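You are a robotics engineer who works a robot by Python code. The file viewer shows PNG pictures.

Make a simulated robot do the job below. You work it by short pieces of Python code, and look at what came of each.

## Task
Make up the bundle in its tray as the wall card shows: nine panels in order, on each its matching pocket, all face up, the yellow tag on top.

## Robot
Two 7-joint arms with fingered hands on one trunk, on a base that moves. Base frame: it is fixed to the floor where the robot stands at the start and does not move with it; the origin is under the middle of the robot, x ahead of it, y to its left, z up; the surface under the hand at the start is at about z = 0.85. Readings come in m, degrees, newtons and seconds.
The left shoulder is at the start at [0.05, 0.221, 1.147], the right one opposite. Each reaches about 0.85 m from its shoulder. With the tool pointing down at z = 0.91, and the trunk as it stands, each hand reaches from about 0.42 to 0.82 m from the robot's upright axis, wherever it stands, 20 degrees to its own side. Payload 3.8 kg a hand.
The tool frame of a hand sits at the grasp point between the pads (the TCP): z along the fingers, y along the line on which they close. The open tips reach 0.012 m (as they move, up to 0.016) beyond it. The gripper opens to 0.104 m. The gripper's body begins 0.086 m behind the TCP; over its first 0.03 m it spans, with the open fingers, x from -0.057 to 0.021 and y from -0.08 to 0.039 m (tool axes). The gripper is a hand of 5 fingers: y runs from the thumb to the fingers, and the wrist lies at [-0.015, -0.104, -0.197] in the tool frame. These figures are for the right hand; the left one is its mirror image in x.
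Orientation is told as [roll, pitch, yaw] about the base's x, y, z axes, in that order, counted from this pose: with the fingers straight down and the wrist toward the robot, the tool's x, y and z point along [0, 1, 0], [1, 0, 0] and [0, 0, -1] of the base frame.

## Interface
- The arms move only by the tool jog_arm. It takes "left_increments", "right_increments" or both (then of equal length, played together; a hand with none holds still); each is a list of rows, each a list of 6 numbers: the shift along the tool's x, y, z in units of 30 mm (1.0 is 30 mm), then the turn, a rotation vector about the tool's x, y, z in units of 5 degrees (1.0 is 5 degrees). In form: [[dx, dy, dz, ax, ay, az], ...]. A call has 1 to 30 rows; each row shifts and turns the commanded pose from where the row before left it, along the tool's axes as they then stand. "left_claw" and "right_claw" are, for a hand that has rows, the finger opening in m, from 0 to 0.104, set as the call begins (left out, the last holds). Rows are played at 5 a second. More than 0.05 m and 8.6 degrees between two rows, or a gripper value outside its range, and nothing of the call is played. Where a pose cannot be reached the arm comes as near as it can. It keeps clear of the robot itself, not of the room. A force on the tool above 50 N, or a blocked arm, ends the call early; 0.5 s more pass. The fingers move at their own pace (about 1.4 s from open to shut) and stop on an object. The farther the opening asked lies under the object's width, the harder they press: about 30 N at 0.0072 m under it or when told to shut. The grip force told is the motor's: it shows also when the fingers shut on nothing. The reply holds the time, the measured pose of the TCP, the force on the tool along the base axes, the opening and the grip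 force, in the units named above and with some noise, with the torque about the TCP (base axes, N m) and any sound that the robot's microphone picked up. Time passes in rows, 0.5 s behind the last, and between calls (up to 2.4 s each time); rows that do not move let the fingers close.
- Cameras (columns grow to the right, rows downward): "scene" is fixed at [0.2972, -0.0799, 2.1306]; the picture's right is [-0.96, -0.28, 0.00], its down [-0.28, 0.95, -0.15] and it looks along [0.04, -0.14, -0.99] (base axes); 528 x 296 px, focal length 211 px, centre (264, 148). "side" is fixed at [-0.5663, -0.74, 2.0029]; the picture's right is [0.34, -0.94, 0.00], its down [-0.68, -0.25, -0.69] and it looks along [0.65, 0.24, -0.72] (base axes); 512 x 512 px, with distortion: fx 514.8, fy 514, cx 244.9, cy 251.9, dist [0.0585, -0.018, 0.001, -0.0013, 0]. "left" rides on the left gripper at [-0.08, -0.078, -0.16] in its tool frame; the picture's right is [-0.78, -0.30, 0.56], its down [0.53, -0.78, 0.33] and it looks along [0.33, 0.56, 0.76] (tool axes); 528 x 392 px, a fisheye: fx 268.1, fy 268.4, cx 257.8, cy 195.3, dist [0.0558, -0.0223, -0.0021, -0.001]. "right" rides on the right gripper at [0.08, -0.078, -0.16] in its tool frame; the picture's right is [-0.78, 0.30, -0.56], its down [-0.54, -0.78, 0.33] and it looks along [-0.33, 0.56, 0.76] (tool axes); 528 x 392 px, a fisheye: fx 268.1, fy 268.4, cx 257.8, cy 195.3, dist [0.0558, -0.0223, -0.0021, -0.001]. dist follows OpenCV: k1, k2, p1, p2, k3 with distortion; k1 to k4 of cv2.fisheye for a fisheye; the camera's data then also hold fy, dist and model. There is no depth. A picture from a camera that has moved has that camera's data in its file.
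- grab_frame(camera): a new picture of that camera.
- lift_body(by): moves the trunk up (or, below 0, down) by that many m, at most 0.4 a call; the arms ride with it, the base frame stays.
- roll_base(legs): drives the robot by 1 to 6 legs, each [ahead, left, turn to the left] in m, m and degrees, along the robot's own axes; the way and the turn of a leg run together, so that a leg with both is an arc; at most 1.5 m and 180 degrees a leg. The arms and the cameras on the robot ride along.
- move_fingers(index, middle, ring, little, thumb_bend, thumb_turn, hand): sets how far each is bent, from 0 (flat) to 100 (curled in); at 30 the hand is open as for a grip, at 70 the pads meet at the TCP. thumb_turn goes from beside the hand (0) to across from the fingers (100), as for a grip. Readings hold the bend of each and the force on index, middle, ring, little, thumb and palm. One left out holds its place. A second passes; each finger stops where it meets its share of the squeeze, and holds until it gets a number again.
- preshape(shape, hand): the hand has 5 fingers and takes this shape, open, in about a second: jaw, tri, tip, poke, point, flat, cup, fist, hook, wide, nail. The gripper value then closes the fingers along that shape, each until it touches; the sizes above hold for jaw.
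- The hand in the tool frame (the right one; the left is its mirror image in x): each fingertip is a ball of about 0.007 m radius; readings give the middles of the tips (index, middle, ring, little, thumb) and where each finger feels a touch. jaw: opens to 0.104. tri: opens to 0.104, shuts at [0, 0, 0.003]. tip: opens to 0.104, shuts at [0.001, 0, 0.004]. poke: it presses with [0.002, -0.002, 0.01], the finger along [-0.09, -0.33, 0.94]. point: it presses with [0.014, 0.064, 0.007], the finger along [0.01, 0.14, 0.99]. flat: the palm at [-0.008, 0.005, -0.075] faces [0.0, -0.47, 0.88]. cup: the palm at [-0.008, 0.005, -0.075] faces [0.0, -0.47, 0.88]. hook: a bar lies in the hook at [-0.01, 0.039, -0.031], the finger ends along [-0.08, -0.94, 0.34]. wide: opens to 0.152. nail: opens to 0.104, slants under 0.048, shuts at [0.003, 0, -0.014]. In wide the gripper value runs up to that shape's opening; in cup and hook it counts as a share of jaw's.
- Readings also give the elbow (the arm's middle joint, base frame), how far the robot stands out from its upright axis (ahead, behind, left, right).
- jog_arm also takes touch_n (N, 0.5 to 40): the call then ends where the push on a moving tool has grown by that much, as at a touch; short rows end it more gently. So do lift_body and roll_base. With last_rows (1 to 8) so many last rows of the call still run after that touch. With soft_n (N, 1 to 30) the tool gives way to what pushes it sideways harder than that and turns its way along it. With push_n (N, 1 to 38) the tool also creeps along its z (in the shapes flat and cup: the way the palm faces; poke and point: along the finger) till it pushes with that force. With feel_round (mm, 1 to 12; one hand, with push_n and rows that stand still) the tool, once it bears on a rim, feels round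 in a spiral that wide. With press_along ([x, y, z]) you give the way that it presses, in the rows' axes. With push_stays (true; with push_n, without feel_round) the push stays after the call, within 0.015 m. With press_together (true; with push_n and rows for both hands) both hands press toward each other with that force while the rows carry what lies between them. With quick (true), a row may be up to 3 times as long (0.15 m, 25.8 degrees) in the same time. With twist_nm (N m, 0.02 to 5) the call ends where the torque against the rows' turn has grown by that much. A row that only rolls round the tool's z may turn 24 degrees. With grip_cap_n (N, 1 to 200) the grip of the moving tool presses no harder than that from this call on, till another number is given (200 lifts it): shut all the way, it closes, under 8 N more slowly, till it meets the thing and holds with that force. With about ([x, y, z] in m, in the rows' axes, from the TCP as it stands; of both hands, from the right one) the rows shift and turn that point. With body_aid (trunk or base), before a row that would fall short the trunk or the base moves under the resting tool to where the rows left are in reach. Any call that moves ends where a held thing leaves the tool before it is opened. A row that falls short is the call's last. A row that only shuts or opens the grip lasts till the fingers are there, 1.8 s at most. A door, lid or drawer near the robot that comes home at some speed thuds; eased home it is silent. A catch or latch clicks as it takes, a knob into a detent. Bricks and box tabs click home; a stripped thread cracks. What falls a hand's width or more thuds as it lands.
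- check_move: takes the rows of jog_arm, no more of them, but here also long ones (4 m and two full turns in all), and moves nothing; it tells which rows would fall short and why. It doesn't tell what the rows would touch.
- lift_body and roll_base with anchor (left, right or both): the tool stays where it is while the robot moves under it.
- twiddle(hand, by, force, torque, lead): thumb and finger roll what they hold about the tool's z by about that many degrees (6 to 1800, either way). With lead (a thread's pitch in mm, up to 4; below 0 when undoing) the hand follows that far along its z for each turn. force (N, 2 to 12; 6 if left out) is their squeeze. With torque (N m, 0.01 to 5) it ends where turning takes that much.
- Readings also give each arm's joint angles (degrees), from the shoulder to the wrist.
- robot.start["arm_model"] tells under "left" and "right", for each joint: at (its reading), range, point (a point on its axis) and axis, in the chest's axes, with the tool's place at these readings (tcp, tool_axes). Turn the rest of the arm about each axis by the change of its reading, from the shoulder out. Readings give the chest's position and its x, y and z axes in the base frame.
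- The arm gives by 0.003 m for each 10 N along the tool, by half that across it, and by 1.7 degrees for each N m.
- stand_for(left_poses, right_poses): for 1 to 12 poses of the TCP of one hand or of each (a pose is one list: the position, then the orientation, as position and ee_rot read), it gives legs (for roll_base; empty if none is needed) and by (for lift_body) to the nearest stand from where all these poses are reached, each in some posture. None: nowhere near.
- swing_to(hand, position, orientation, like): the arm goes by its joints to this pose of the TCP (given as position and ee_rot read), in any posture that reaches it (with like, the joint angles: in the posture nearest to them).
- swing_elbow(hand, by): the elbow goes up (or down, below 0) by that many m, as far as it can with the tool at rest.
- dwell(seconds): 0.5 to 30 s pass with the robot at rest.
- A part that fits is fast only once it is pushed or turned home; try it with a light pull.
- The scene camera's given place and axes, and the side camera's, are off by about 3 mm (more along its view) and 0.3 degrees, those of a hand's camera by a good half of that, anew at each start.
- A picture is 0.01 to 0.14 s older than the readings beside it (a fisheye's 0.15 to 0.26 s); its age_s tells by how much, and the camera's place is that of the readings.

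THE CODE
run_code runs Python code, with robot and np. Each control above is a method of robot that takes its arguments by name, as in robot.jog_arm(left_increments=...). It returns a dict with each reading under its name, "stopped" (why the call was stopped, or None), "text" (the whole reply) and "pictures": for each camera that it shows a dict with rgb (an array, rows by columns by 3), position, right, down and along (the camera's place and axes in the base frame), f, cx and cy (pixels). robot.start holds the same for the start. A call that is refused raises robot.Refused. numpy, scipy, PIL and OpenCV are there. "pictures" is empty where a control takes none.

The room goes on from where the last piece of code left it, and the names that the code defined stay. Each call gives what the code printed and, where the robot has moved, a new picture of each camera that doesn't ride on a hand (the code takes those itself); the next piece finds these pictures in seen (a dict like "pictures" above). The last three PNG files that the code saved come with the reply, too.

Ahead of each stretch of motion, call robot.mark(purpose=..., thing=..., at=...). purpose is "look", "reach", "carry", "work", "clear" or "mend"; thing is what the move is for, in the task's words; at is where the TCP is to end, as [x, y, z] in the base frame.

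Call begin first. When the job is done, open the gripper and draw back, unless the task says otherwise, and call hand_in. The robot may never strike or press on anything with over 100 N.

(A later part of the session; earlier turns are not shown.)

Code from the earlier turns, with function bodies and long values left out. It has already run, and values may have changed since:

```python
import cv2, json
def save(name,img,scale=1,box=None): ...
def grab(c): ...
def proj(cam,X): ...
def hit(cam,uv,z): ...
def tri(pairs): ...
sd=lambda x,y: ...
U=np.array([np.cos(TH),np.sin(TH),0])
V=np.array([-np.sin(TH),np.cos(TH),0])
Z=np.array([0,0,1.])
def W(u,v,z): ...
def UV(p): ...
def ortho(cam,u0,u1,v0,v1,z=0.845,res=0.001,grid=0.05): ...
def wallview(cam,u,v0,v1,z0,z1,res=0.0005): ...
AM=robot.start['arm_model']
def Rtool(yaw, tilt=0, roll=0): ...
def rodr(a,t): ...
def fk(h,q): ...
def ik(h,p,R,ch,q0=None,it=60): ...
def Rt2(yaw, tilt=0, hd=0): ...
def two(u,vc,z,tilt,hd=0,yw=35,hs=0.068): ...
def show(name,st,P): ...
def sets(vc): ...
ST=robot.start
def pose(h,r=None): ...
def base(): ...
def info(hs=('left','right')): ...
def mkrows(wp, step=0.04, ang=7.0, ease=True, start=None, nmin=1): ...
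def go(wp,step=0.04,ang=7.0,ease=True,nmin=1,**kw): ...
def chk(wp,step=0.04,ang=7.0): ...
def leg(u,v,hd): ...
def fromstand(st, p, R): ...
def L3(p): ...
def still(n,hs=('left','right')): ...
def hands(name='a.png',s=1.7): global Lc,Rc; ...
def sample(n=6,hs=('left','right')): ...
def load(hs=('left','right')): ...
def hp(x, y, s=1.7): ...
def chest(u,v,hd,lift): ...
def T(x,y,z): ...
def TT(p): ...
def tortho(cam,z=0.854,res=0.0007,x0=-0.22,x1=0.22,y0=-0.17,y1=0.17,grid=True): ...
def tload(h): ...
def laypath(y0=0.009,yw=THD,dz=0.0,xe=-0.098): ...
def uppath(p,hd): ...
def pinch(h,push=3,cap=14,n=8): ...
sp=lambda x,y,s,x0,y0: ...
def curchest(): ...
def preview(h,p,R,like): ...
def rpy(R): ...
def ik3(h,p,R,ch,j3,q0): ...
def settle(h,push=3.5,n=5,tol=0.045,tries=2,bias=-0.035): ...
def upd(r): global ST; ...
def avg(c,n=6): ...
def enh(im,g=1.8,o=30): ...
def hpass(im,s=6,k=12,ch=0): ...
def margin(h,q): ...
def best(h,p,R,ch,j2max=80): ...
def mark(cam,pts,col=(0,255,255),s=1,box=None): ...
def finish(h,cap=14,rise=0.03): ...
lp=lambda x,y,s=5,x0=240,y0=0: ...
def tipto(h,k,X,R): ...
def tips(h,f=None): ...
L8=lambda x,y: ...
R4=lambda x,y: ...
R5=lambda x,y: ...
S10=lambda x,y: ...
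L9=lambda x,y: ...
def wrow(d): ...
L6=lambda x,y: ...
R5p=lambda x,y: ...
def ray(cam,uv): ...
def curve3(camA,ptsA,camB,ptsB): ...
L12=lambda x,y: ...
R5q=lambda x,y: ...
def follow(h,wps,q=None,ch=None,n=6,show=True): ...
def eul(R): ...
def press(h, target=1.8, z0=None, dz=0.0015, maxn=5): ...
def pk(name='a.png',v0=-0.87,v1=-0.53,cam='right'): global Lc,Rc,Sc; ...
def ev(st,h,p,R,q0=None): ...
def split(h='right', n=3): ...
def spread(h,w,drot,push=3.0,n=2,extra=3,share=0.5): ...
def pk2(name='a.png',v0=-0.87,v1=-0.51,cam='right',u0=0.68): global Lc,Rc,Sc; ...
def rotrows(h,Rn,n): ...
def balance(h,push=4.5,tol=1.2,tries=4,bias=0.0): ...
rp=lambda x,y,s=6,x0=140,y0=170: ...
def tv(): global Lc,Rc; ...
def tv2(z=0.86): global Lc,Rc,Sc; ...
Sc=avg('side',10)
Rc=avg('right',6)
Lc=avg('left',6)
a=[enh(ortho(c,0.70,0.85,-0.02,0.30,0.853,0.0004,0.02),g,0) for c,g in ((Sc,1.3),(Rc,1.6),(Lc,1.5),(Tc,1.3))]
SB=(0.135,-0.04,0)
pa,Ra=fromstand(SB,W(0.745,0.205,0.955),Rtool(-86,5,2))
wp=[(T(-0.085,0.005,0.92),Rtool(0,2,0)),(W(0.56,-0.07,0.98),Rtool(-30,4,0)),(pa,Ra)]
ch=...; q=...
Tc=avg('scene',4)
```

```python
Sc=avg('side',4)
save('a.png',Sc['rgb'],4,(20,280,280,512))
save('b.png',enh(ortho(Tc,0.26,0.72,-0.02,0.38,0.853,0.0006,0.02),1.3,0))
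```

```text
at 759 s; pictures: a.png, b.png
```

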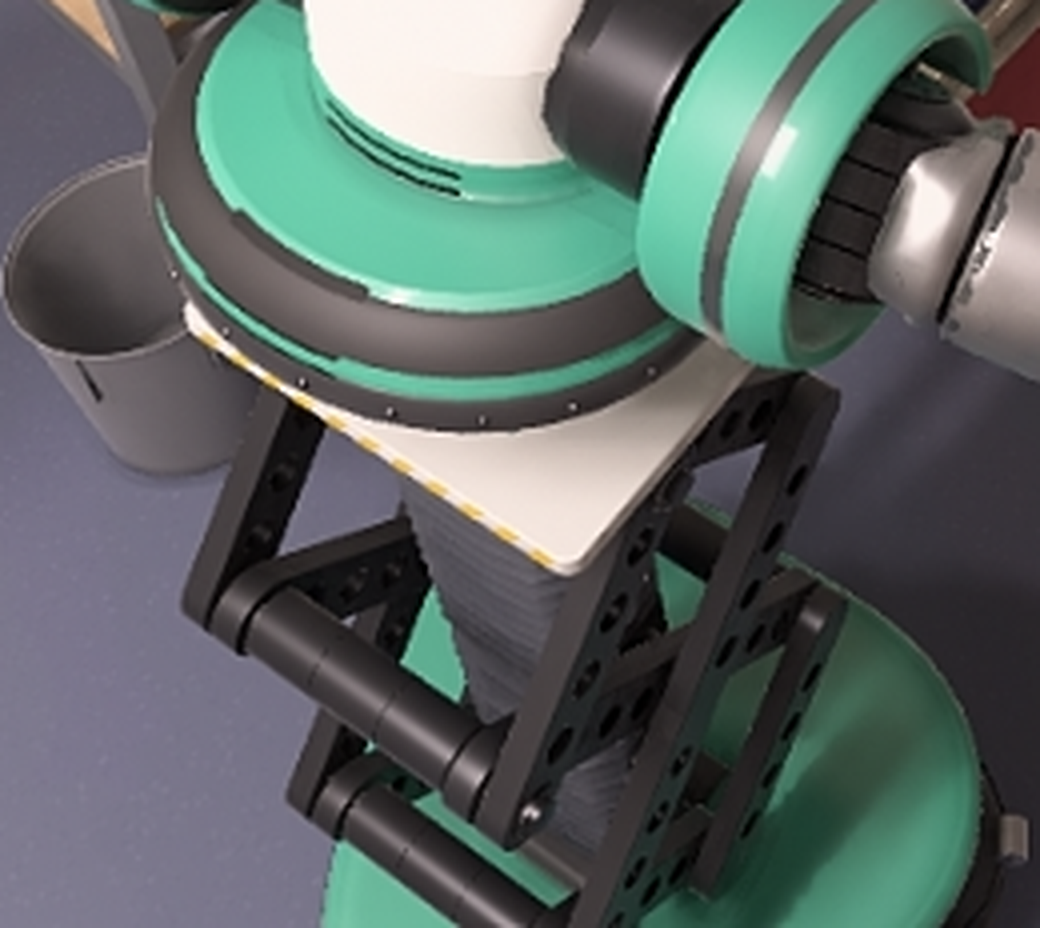

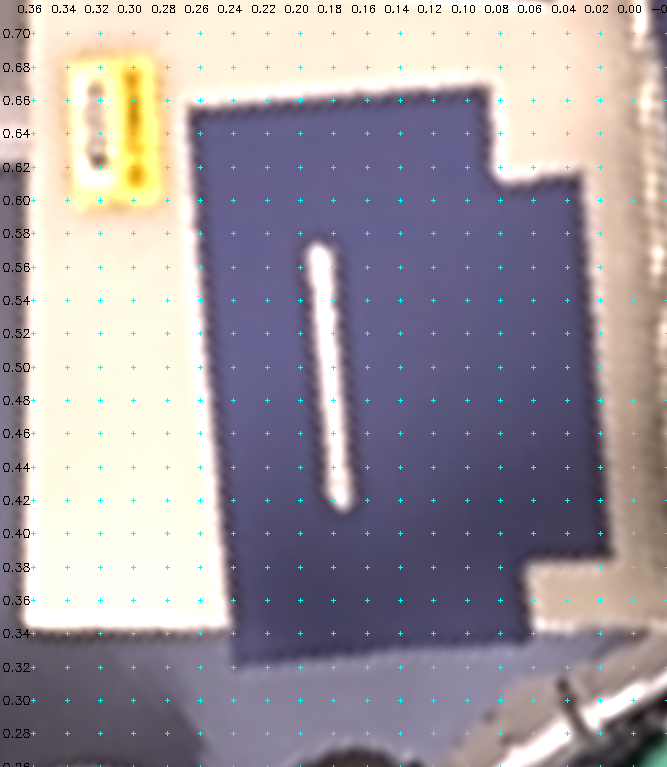

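```python
u0,v0,h0=base();c,s=np.cos(np.radians(h0)),np.sin(np.radians(h0))
def rel(X): 
    p=UV(X);d=p[:2]-[u0,v0];return np.round([c*d[0]+s*d[1],-s*d[0]+c*d[1],p[2]],3)
for z in (0.8,0.85,0.9,0.95,1.0,1.05):
    print(z,[rel(hit(*sp(x,y,4,20,280),z)) for x,y in ((572,578),(180,318),(770,355),(835,395))])
```

```text
0.8 [array([-0.065, -0.071,  0.8  ]), array([-0.064,  0.266,  0.8  ]), array([ 0.126, -0.082,  0.8  ]), array([ 0.125, -0.135,  0.8  ])]
0.85 [array([-0.08 , -0.091,  0.85 ]), array([-0.08 ,  0.232,  0.85 ]), array([ 0.102, -0.102,  0.85 ]), array([ 0.102, -0.152,  0.85 ])]
0.9 [array([-0.095, -0.111,  0.9  ]), array([-0.095,  0.198,  0.9  ]), array([ 0.079, -0.121,  0.9  ]), array([ 0.078, -0.17 ,  0.9  ])]
0.95 [array([-0.111, -0.131,  0.95 ]), array([-0.111,  0.164,  0.95 ]), array([ 0.056, -0.141,  0.95 ]), array([ 0.055, -0.187,  0.95 ])]
1.0 [array([-0.126, -0.151,  1.   ]), array([-0.126,  0.13 ,  1.   ]), array([ 0.032, -0.16 ,  1.   ]), array([ 0.032, -0.204,  1.   ])]
1.05 [array([-0.142, -0.171,  1.05 ]), array([-0.141,  0.096,  1.05 ]), array([ 0.009, -0.18 ,  1.05 ]), array([ 0.008, -0.222,  1.05 ])]
at 759 s; pictures: none, as the robot has not moved
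```

```python
SB=(0.135,-0.04,-11)
robot.mark(purpose='clear',thing='blue panel 6',at=[float(x) for x in T(-0.085,0.005,0.92)])
pa,Ra=fromstand(SB,W(0.745,0.205,0.945),Rtool(-82,5,2))
wp=[(T(-0.087,0.004,0.915),Rtool(1,2,0)),(W(0.53,-0.05,0.97),Rtool(-25,4,0)),(pa,Ra)]
r=chk({'left':wp})
if 'every row is in reach' in r['text']:
    robot.mark(purpose='reach',thing='blue pocket',at=[float(x) for x in W(0.772,0.21,0.865)])
    go({'left':wp})
    r=upd(robot.roll_base(legs=[leg(*SB)],anchor='right'));print(r['stopped']);info()
```

```text
every row is in reach
left fingertips at the last pose, as now bent (base frame): [[0.602, -0.128, 0.942], [0.619, -0.13, 0.945], [0.634, -0.123, 0.949], [0.648, -0.122, 0.963], [0.597, -0.026, 0.936]]
None
t 767.2 base [  0.135  -0.044 -11.4  ] chest [0.1025, -0.085, 1.2155] [0.8324, -0.5488, -0.0773]
left uvz [0.746  0.2012 0.9433] rot [  1.7  -5.3 -81.9] F [0.4, 0.0, -0.3] w 0.0945 g 0.0 ff [0.0, 0.0, 0.0, 0.1, 0.0, 0.1] q [ 57  55 -42  64 104 -80 -74] el [0.41 0.36 1.12]
right uvz [ 0.6078 -0.4393  0.9906] rot [ 0.3 -8.1 59.6] F [0.1, 0.2, 0.4] w 0.0994 g 0.0 ff [0.0, 0.1, 0.0, 0.1, 0.1, 0.0] q [ 60  58 -46  76 109 -77 -62] el [ 0.23 -0.53  1.13]
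at 767 s; pictures: scene, side
```

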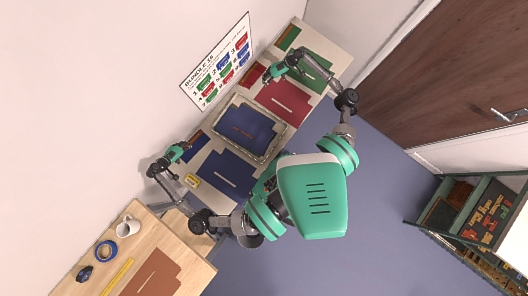

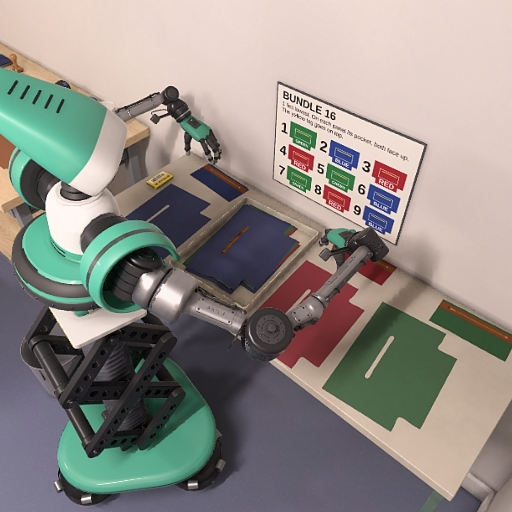

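```python
Lc=avg('left',5);Rc=avg('right',3);Sc=avg('side',4)
save('a.png',enh(ortho(Lc,0.68,0.85,0.0,0.38,0.853,0.00025,0.02),1.7,0))
save('b.png',np.hstack([enh(tortho(Sc,0.866),1.3,0),enh(tortho(Rc,0.866),1.6,0),enh(tortho(Lc,0.866),1.6,0)]),1.2)
save('c.png',enh(Lc['rgb'],1.6,0),2.5)
```

```text
at 767 s; pictures: a.png, b.png, c.png
```

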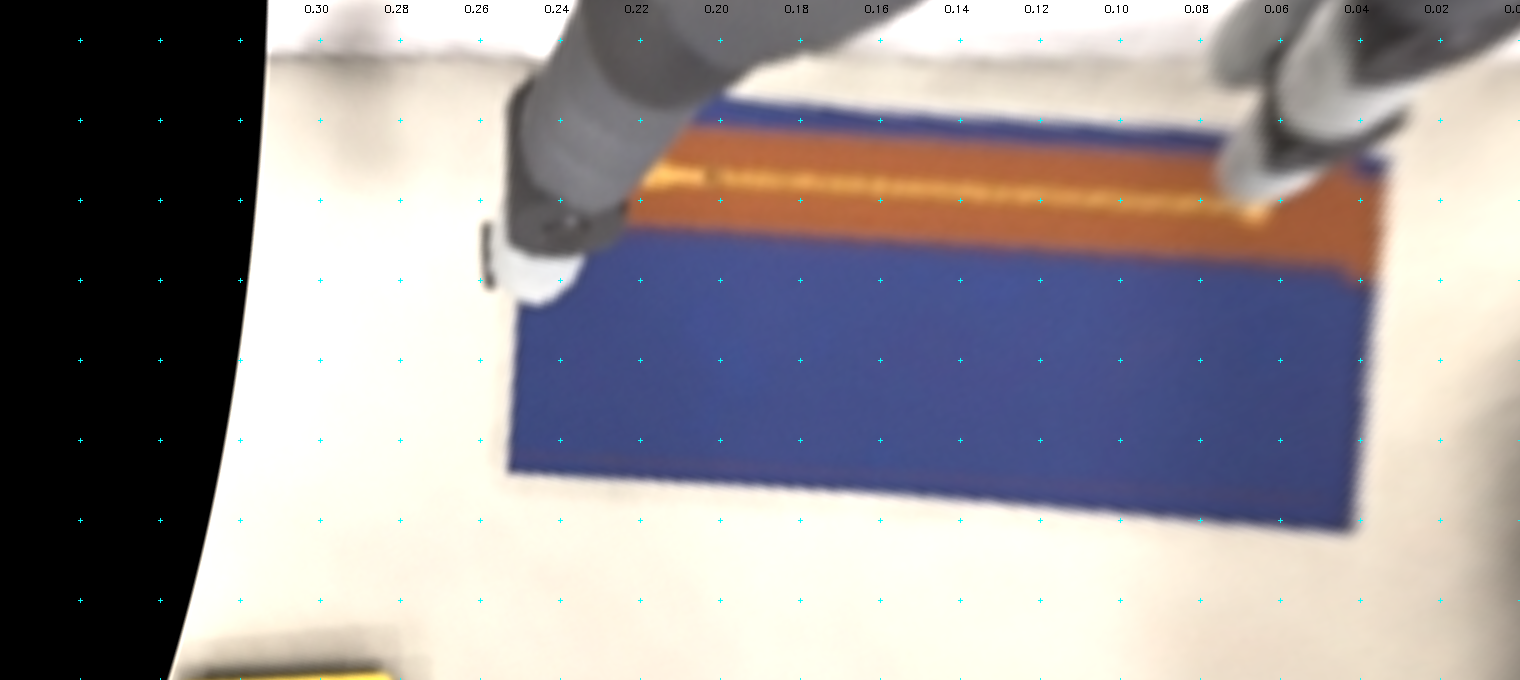

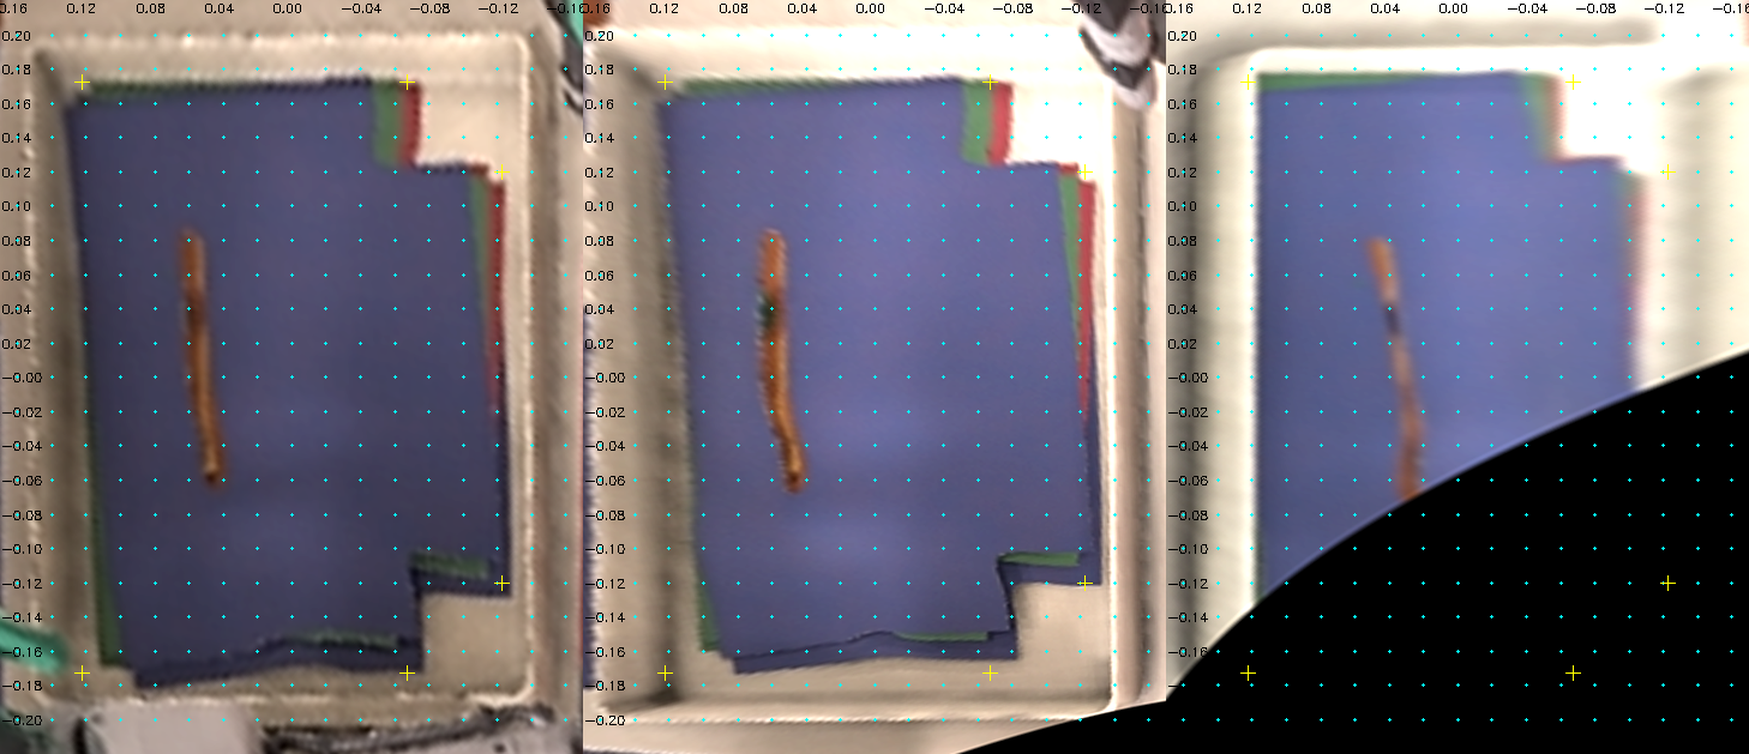

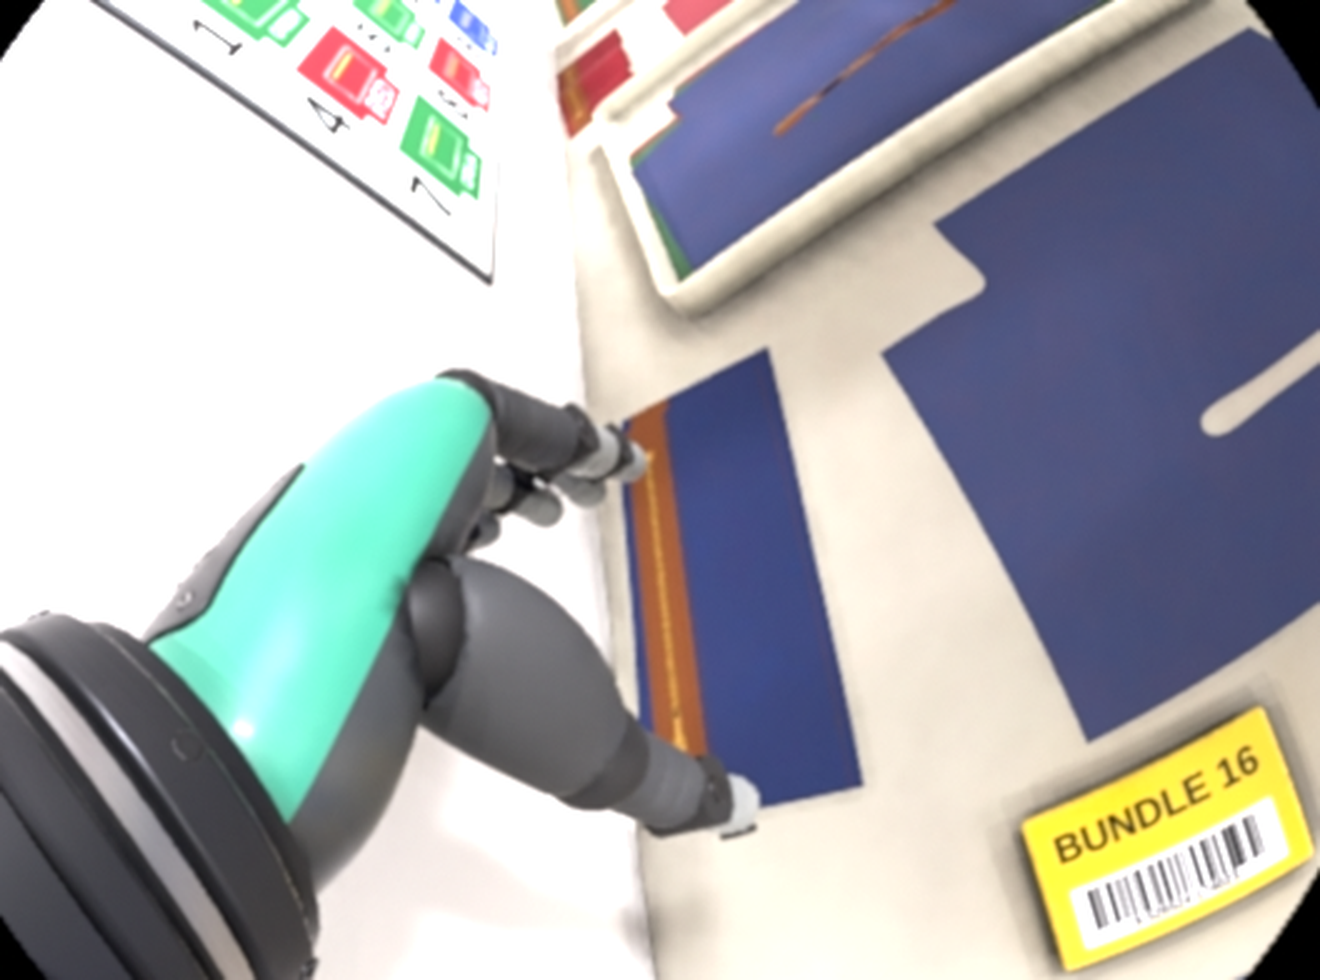

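```python
Rd=Rtool(-84,5.0,2)
tipt=np.array([0,-0.0377,0.003])
p1=W(0.772,0.2455,0.864)-Rd@tipt;print(UV(p1))
r=chk({'left':[(p1+0.03*Z-0.006*U,Rd),(p1,Rd)]},step=0.02)
go({'left':[(p1+0.03*Z-0.006*U,Rd),(p1,Rd)]},step=0.02,left_claw=0.06)
info(['left']);print(tips('left'))
```

```text
[0.77579429 0.20839813 0.87027254]
every row is in reach
left fingertips at the last pose, as now bent (base frame): [[0.777, -0.152, 0.872], [0.793, -0.157, 0.872], [0.808, -0.162, 0.877], [0.824, -0.159, 0.893], [0.814, -0.045, 0.864]]
t 768.8 base [  0.135  -0.044 -11.4  ] chest [0.1028, -0.0854, 1.2155] [0.8324, -0.5487, -0.0776]
left uvz [0.7778 0.209  0.8708] rot [  2.1  -5.3 -83.7] F [-0.1, -0.4, -0.2] w 0.0601 g 0.1 ff [0.0, 0.0, 0.0, 0.0, 0.1, 0.1] q [ 62  42 -44  39 100 -80 -90] el [0.45 0.31 1.11]
[array([0.776 , 0.1712, 0.87  ]), array([0.7928, 0.1741, 0.8704]), array([0.8091, 0.1751, 0.8754]), array([0.8233, 0.1751, 0.8894]), array([0.7732, 0.2461, 0.8637])]
at 769 s; pictures: scene, side
```

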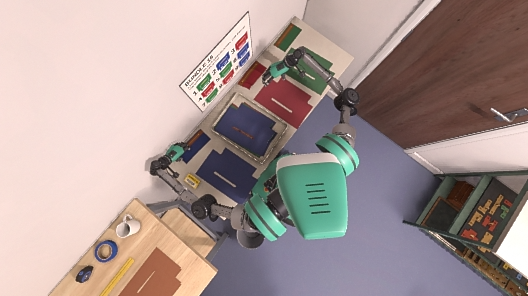

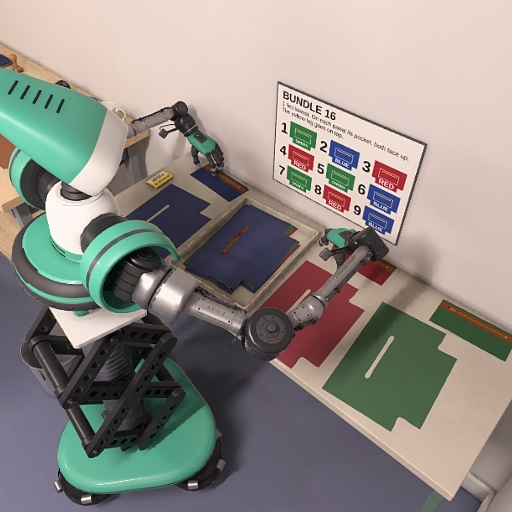

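```python
Lc=avg('left',6)
def circ(cam,h,s,box,g=1.7,k=(0,1,2,4),ground=None):
    im=cv2.resize(enh(cam['rgb'],g,0)[box[1]:box[3],box[0]:box[2]],None,fx=s,fy=s,interpolation=cv2.INTER_CUBIC)
    p,R=pose(h)
    for i in k:
        X=p+R@np.array(ST[h+'_fingertips'][i]);d=X-cam['position'];d/=np.linalg.norm(d)
        a=np.cross(d,Z);a/=np.linalg.norm(a);b=np.cross(d,a)
        P=proj(cam,np.array([X+0.007*(np.cos(t)*a+np.sin(t)*b) for t in np.linspace(0,6.28,24)]))
        for q in (P-box[:2]+0.5)*s: cv2.circle(im,(int(q[0]),int(q[1])),2,(255,0,0),-1)
        if ground:
            q=(proj(cam,np.r_[X[:2],ground])-box[:2]+0.5)*s;cv2.drawMarker(im,(int(q[0]),int(q[1])),(0,255,0),0,14,2)
    return im
save('a.png',circ(Lc,'left',8,(220,160,350,330),ground=0.852))
im=enh(ortho(Lc,0.71,0.84,0.14,0.29,0.8525,0.00015,0.01),1.7,0)
for t in tips('left'):
    x=int((0.29-t[1])/0.00015);y=int((0.84-t[0])/0.00015);cv2.circle(im,(x,y),6,(255,0,0),2)
save('b.png',im)
```

```text
at 769 s; pictures: a.png, b.png
```

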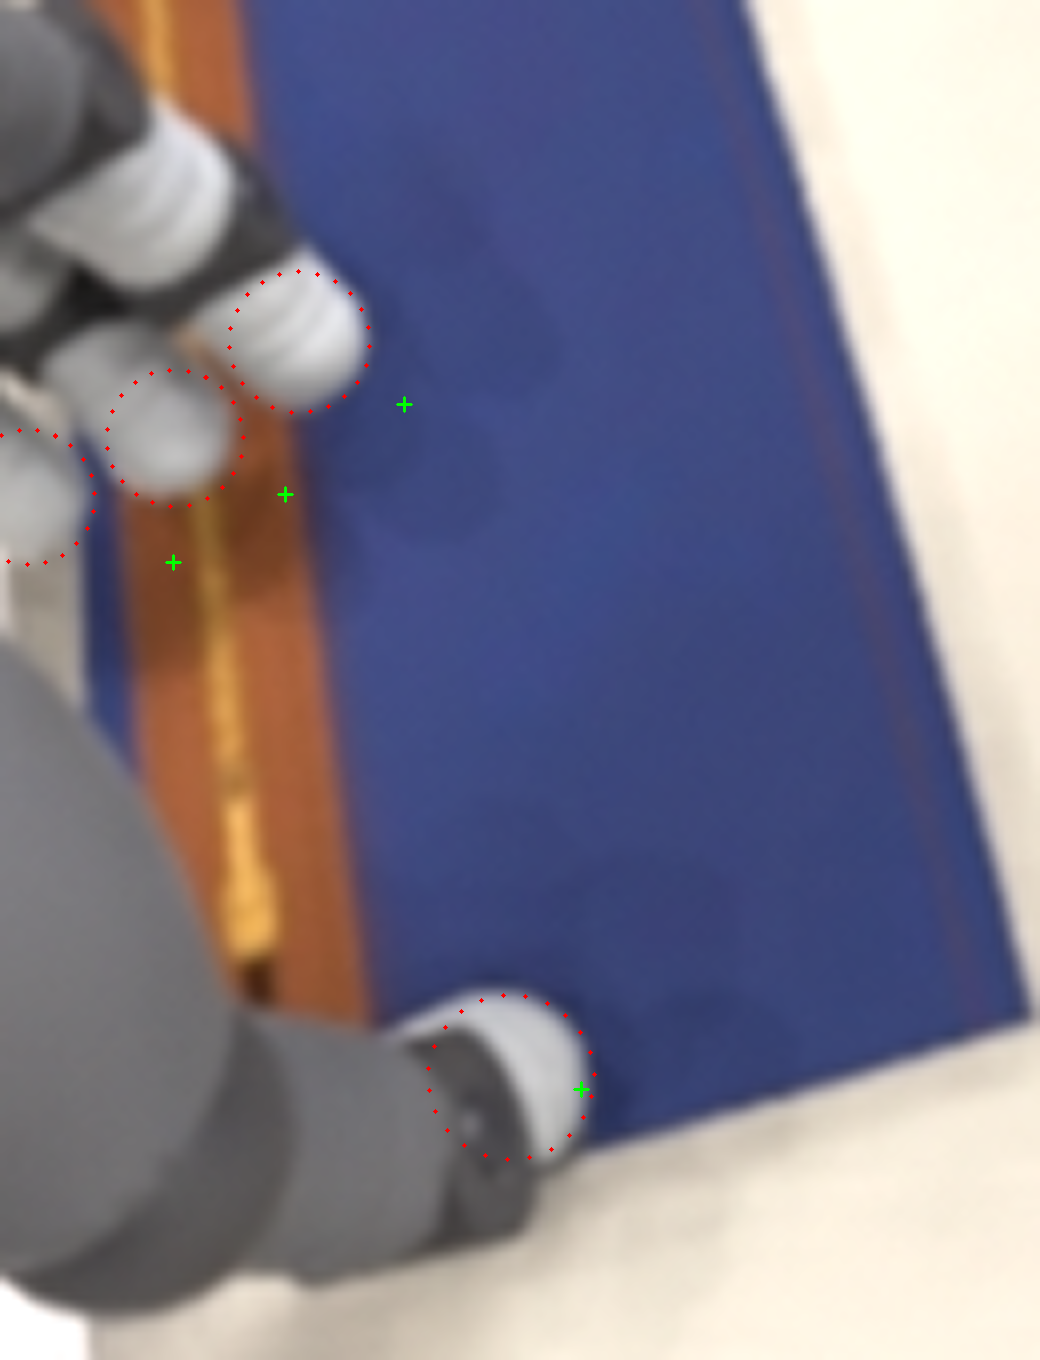

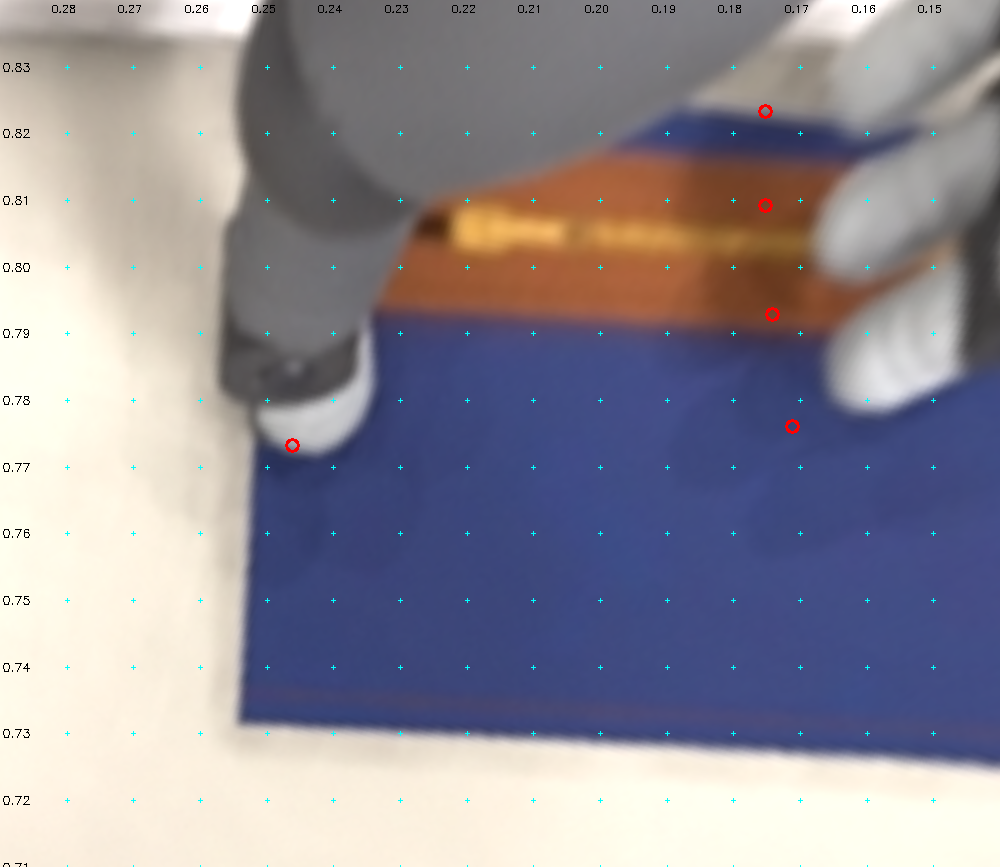

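```python
robot.mark(purpose='work',thing='top blue pocket: slide it off the lower one',at=[float(x) for x in W(0.76,0.30,0.865)])
p,R=pose('left')
go({'left':[(p-0.0048*Z+0.0007*V,R)]},step=0.0025,ease=False)
upd(robot.jog_arm(**still(3,['left']),push_n=1.8));split('left')
p,R=pose('left');d=R.T@(V-0.25*U)/0.03
upd(robot.jog_arm(left_increments=[list(d*s)+[0,0,0] for s in (0.004,0.007,0.008,0.006)]+[[0]*6]*1,push_n=1.8))
split('left');info(['left'])
```

```text
F 0.91 tx 0.070 thumb 1.38 fingers -0.47 Fuv [-0.34  0.07] w 0.0601 tips [[np.float64(0.7914), np.float64(0.1749), np.float64(0.8658)], [np.float64(0.8077), np.float64(0.1757), np.float64(0.8708)], [np.float64(0.7727), np.float64(0.2472), np.float64(0.8595)]]
  F 1.70 tx 0.068 thumb 1.73 fingers -0.03 Fuv [-0.14 -1.25] w 0.0606 tips [[np.float64(0.7854), np.float64(0.2005), np.float64(0.8646)], [np.float64(0.8017), np.float64(0.2012), np.float64(0.8696)], [np.float64(0.7662), np.float64(0.2735), np.float64(0.8581)]]
t 771.9 base [  0.135  -0.044 -11.4  ] chest [0.1027, -0.0854, 1.2155] [0.8324, -0.5486, -0.0776]
left uvz [0.7709 0.2355 0.8652] rot [  2.2  -5.  -84.4] F [-0.6, -1.1, 1.7] w 0.0606 g 0.1 ff [0.0, 0.1, 0.0, 0.0, 1.4, 0.0] q [ 62  43 -43  35 100 -82 -94] el [0.44 0.31 1.11]
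at 772 s; pictures: scene, side
```

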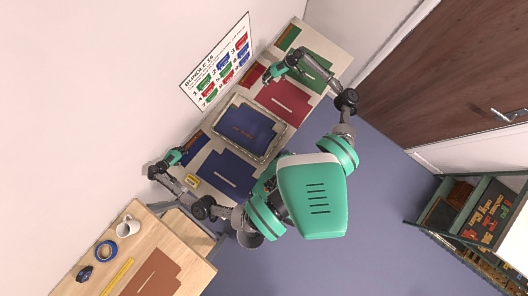

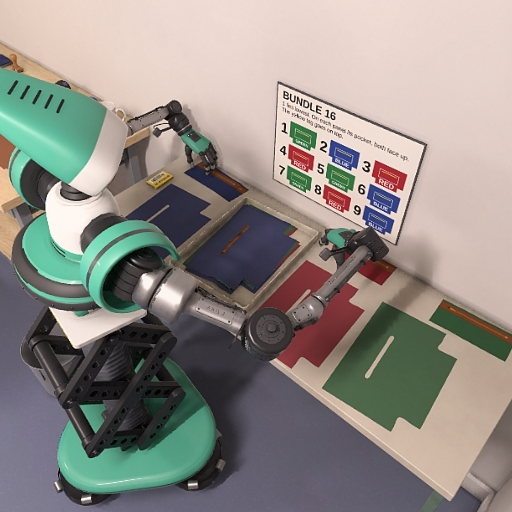

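```python
pk2('a.png',0.0,0.40,'left')
```

```text
at 772 s; pictures: a.png
```

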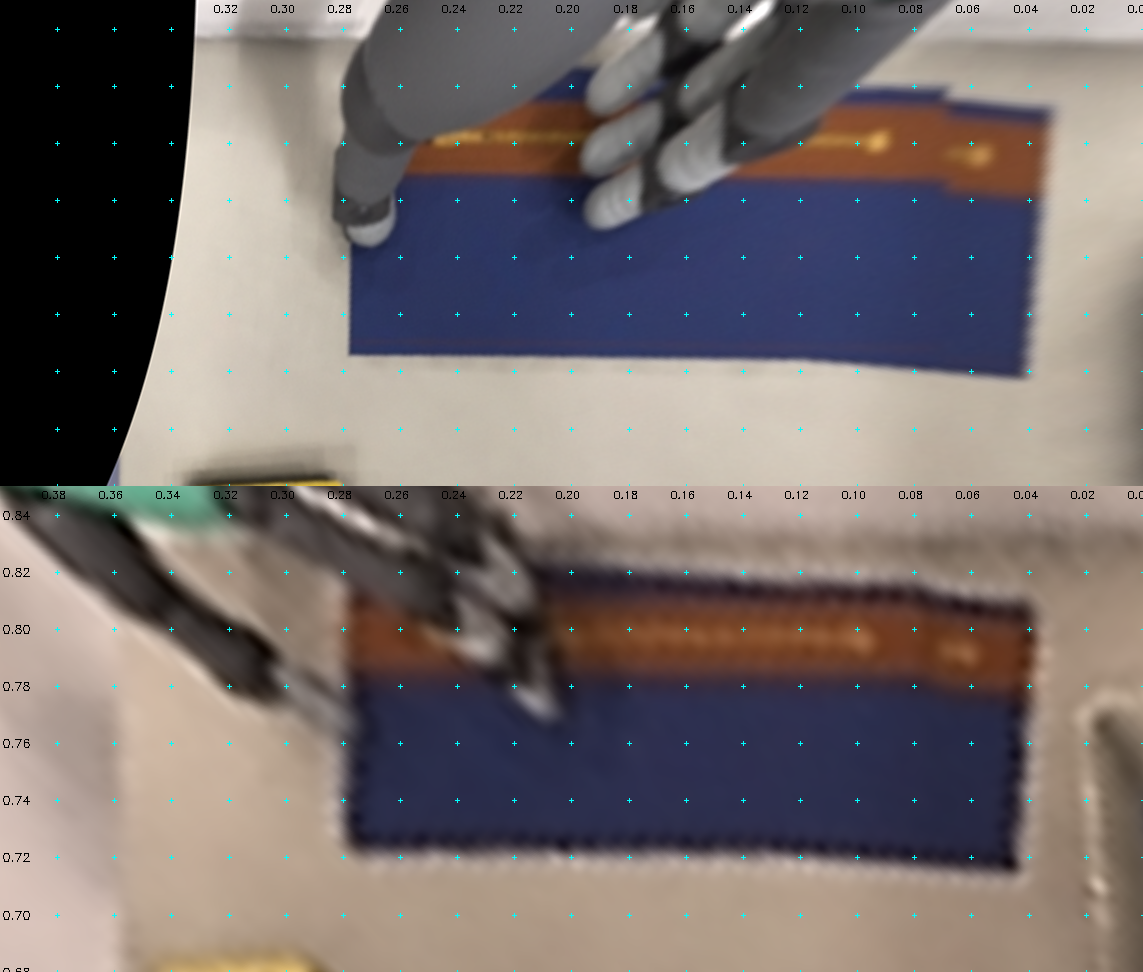

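```python
p,R=pose('left')
Rd=Rtool(-85,4.0,2)
p1=tipto('left',4,W(0.768,0.258,0.8585),Rd)
go({'left':[(p+0.005*Z,R),(p1+0.005*Z,Rd),(p1+0.0005*Z,Rd)]},step=0.005,ease=False)
upd(robot.jog_arm(**still(2,['left']),push_n=1.8));split('left')
p,R=pose('left');d=R.T@(V-0.17*U)/0.03
rows=[list(d*s)+[0.03,0,0] for s in (0.005,0.011,0.015,0.016,0.014,0.009,0.004)]+[[0]*6]
r=robot.check_move(left_increments=rows);print(r['text'])
if 'every row is in reach' in r['text']:
    upd(robot.jog_arm(left_increments=rows,push_n=1.8,left_claw=0.088));split('left');info(['left'])
```

```text
F 0.78 tx 0.089 thumb 1.56 fingers -0.78 Fuv [0.29 0.27] w 0.0603 tips [[np.float64(0.7876), np.float64(0.1848), np.float64(0.863)], [np.float64(0.804), np.float64(0.1853), np.float64(0.8679)], [np.float64(0.7691), np.float64(0.2581), np.float64(0.8583)]]
every row is in reach
left fingertips at the last pose, as now bent (base frame): [[0.797, -0.05, 0.861], [0.813, -0.054, 0.862], [0.828, -0.06, 0.866], [0.841, -0.065, 0.88], [0.823, 0.022, 0.859]]
  F 3.20 tx 0.163 thumb 3.21 fingers -0.01 Fuv [ 0.17 -0.69] w 0.0874 tips [[np.float64(0.7749), np.float64(0.2427), np.float64(0.8613)], [np.float64(0.7906), np.float64(0.2435), np.float64(0.8665)], [np.float64(0.7544), np.float64(0.3429), np.float64(0.8574)]]
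t 776.1 base [  0.135  -0.044 -11.4  ] chest [0.1023, -0.0854, 1.2155] [0.8324, -0.5487, -0.0773]
left uvz [0.759  0.2929 0.8629] rot [  1.9  -2.7 -84.8] F [-0.1, -0.7, 3.2] w 0.0874 g 0.0 ff [0.0, 0.0, 0.0, 0.0, 0.1, 0.1] q [  65   43  -42   25   97  -87 -103] el [0.45 0.31 1.12]
at 776 s; pictures: scene, side
```

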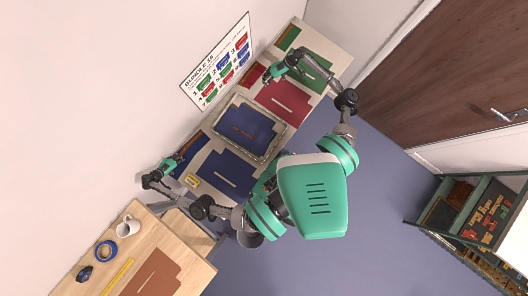

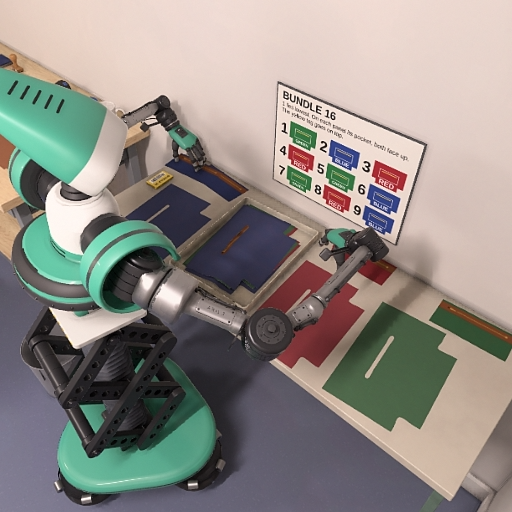

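```python
pk2('a.png',0.0,0.40,'left');print(tips('left'))
```

```text
[array([0.7579, 0.2411, 0.861 ]), array([0.7749, 0.2427, 0.8613]), array([0.7906, 0.2435, 0.8665]), array([0.8064, 0.2469, 0.8827]), array([0.7544, 0.3429, 0.8574])]
at 776 s; pictures: a.png
```

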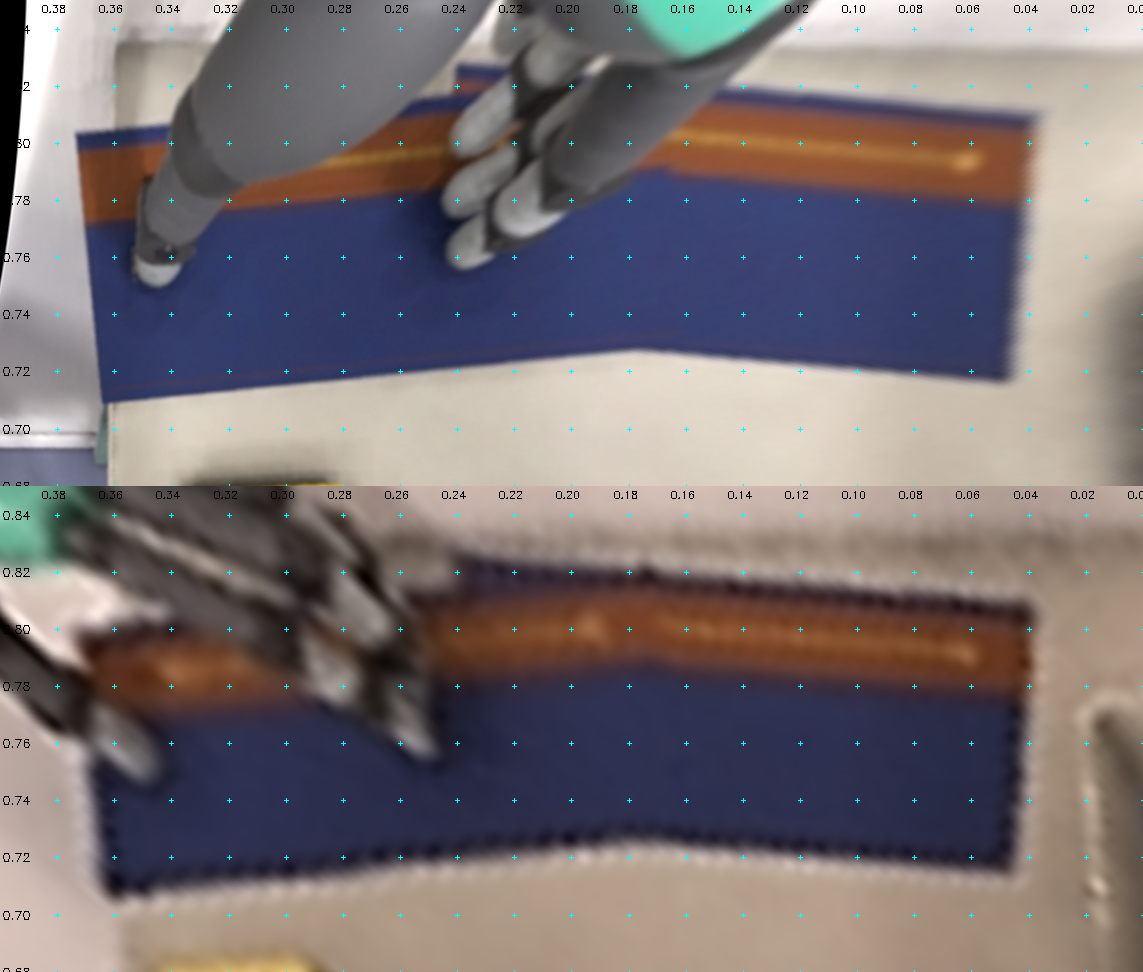

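```python
robot.mark(purpose='reach',thing='blue pocket',at=[float(x) for x in W(0.759,0.293,0.862)])
upd(robot.jog_arm(left_increments=[[0,0,0,0.19,0,0]]*2+[[0]*6]*3,about=[0,-0.0517,0.0095],push_n=4.0))
ok=balance('left',push=4.0,tol=1.3,tries=3,bias=-0.3);info(['left'])
if ok:
    upd(robot.jog_arm(**still(4,['left']),left_claw=0.06));split('left')
```

```text
F 3.30 tx 0.071 thumb 2.32 fingers 0.98 Fuv [-0.02 -0.46] w 0.088 tips [[np.float64(0.7754), np.float64(0.2423), np.float64(0.8591)], [np.float64(0.7912), np.float64(0.243), np.float64(0.8642)], [np.float64(0.7549), np.float64(0.3444), np.float64(0.8581)]]
  F 4.37 tx 0.255 thumb 4.64 fingers -0.27 Fuv [-0.21 -0.95] w 0.0906 tips [[np.float64(0.7757), np.float64(0.2417), np.float64(0.8591)], [np.float64(0.7914), np.float64(0.2423), np.float64(0.8642)], [np.float64(0.755), np.float64(0.3435), np.float64(0.8576)]]
  F 4.32 tx -0.114 thumb 0.90 fingers 3.42 Fuv [ 0.36 -0.34] w 0.078 tips [[np.float64(0.7752), np.float64(0.2474), np.float64(0.859)], [np.float64(0.7903), np.float64(0.2561), np.float64(0.8633)], [np.float64(0.7546), np.float64(0.3396), np.float64(0.8588)]]
  F 3.72 tx -0.083 thumb 0.86 fingers 2.86 Fuv [ 0.06 -0.32] w 0.0758 tips [[np.float64(0.7728), np.float64(0.2492), np.float64(0.8592)], [np.float64(0.7887), np.float64(0.2563), np.float64(0.8631)], [np.float64(0.7548), np.float64(0.3401), np.float64(0.8575)]]
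t 780.8 base [  0.135  -0.044 -11.4  ] chest [0.1031, -0.0863, 1.216] [0.8324, -0.5487, -0.0773]
left uvz [0.7582 0.2916 0.8614] rot [  1.7  -0.8 -84.6] F [0.4, -0.2, 2.2] w 0.0758 g 0.1 ff [0.0, 0.1, 0.0, 0.0, 0.0, 0.1] q [  64   44  -43   30   96  -86 -100] el [0.45 0.32 1.11]
at 781 s; pictures: scene, side
```

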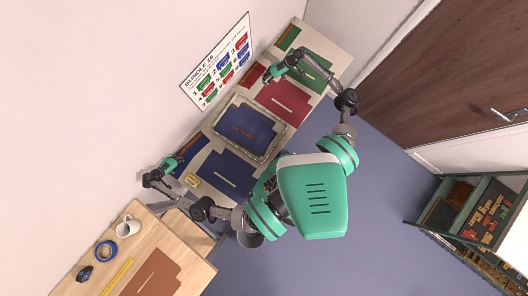

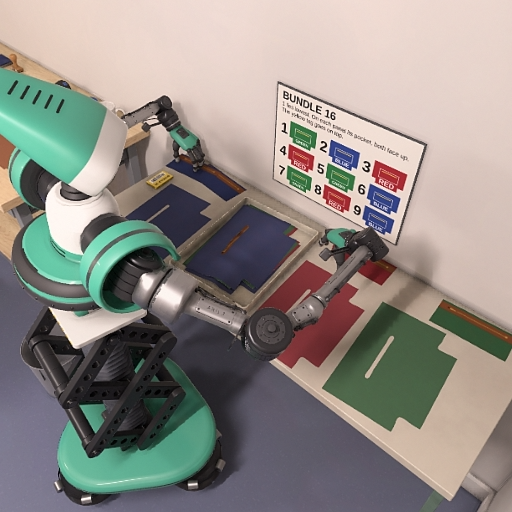

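```python
pk2('a.png',0.0,0.40,'left');save('b.png',enh(Lc['rgb'],1.6,0),4,(160,90,420,380))
```

```text
at 781 s; pictures: a.png, b.png
```

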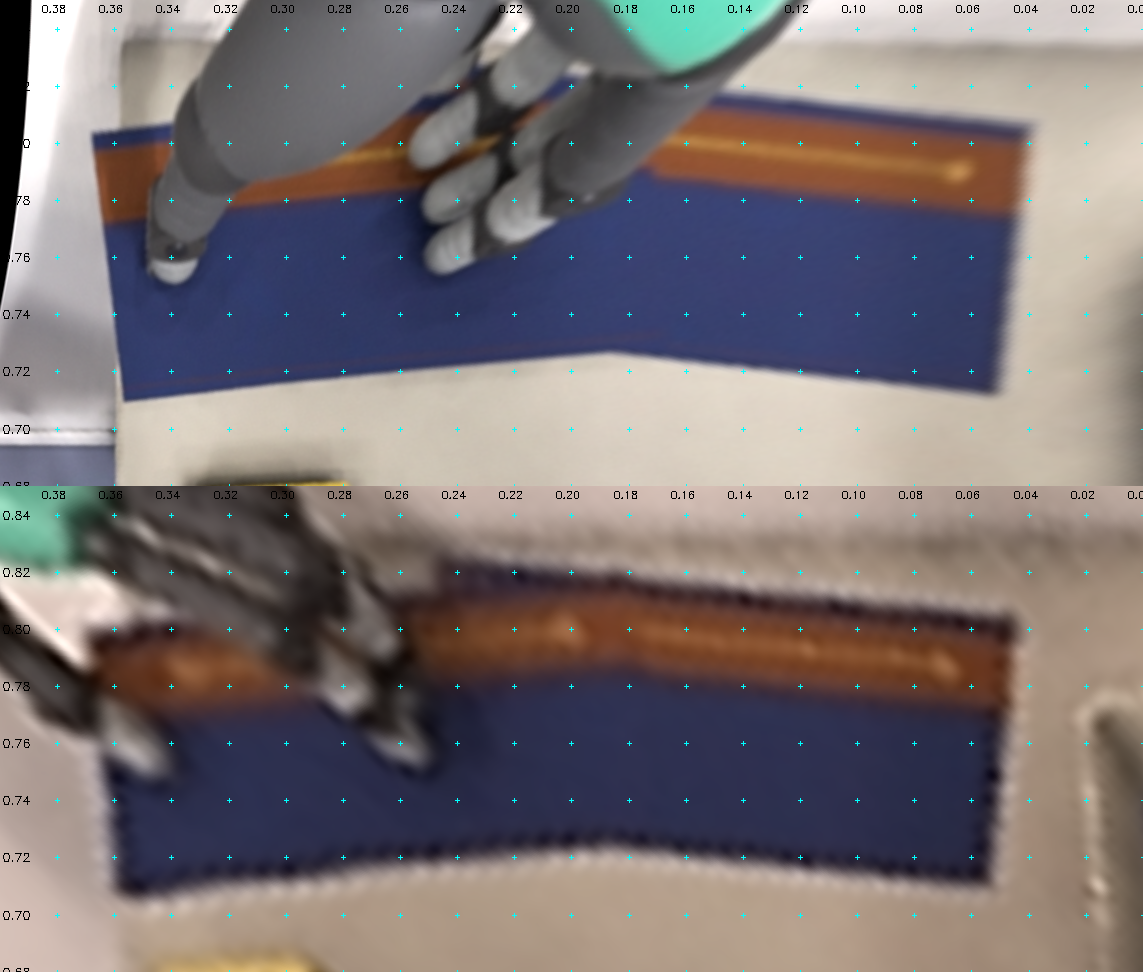

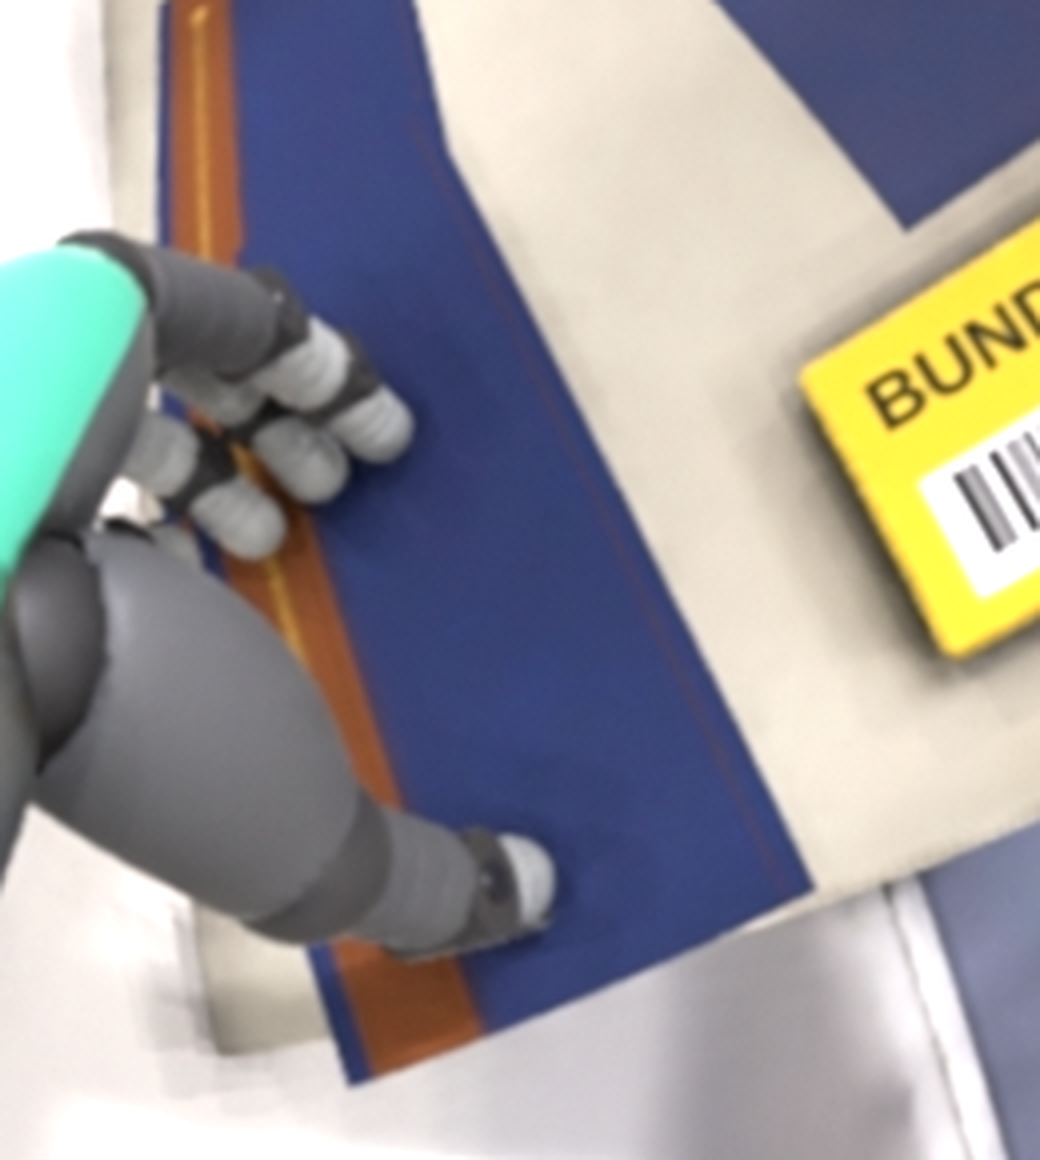

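```python
upd(robot.jog_arm(left_increments=[[0,0,0.004,-0.03,0,0]]+[[0]*6]*3,left_claw=0.05));split('left')
```

```text
F 3.63 tx -0.098 thumb -0.22 fingers 3.85 Fuv [-0.08 -0.01] w 0.0348 tips [[np.float64(0.7715), np.float64(0.2687), np.float64(0.8589)], [np.float64(0.7875), np.float64(0.2743), np.float64(0.8615)], [np.float64(0.755), np.float64(0.314), np.float64(0.8599)]]
at 782 s; pictures: scene, side
```

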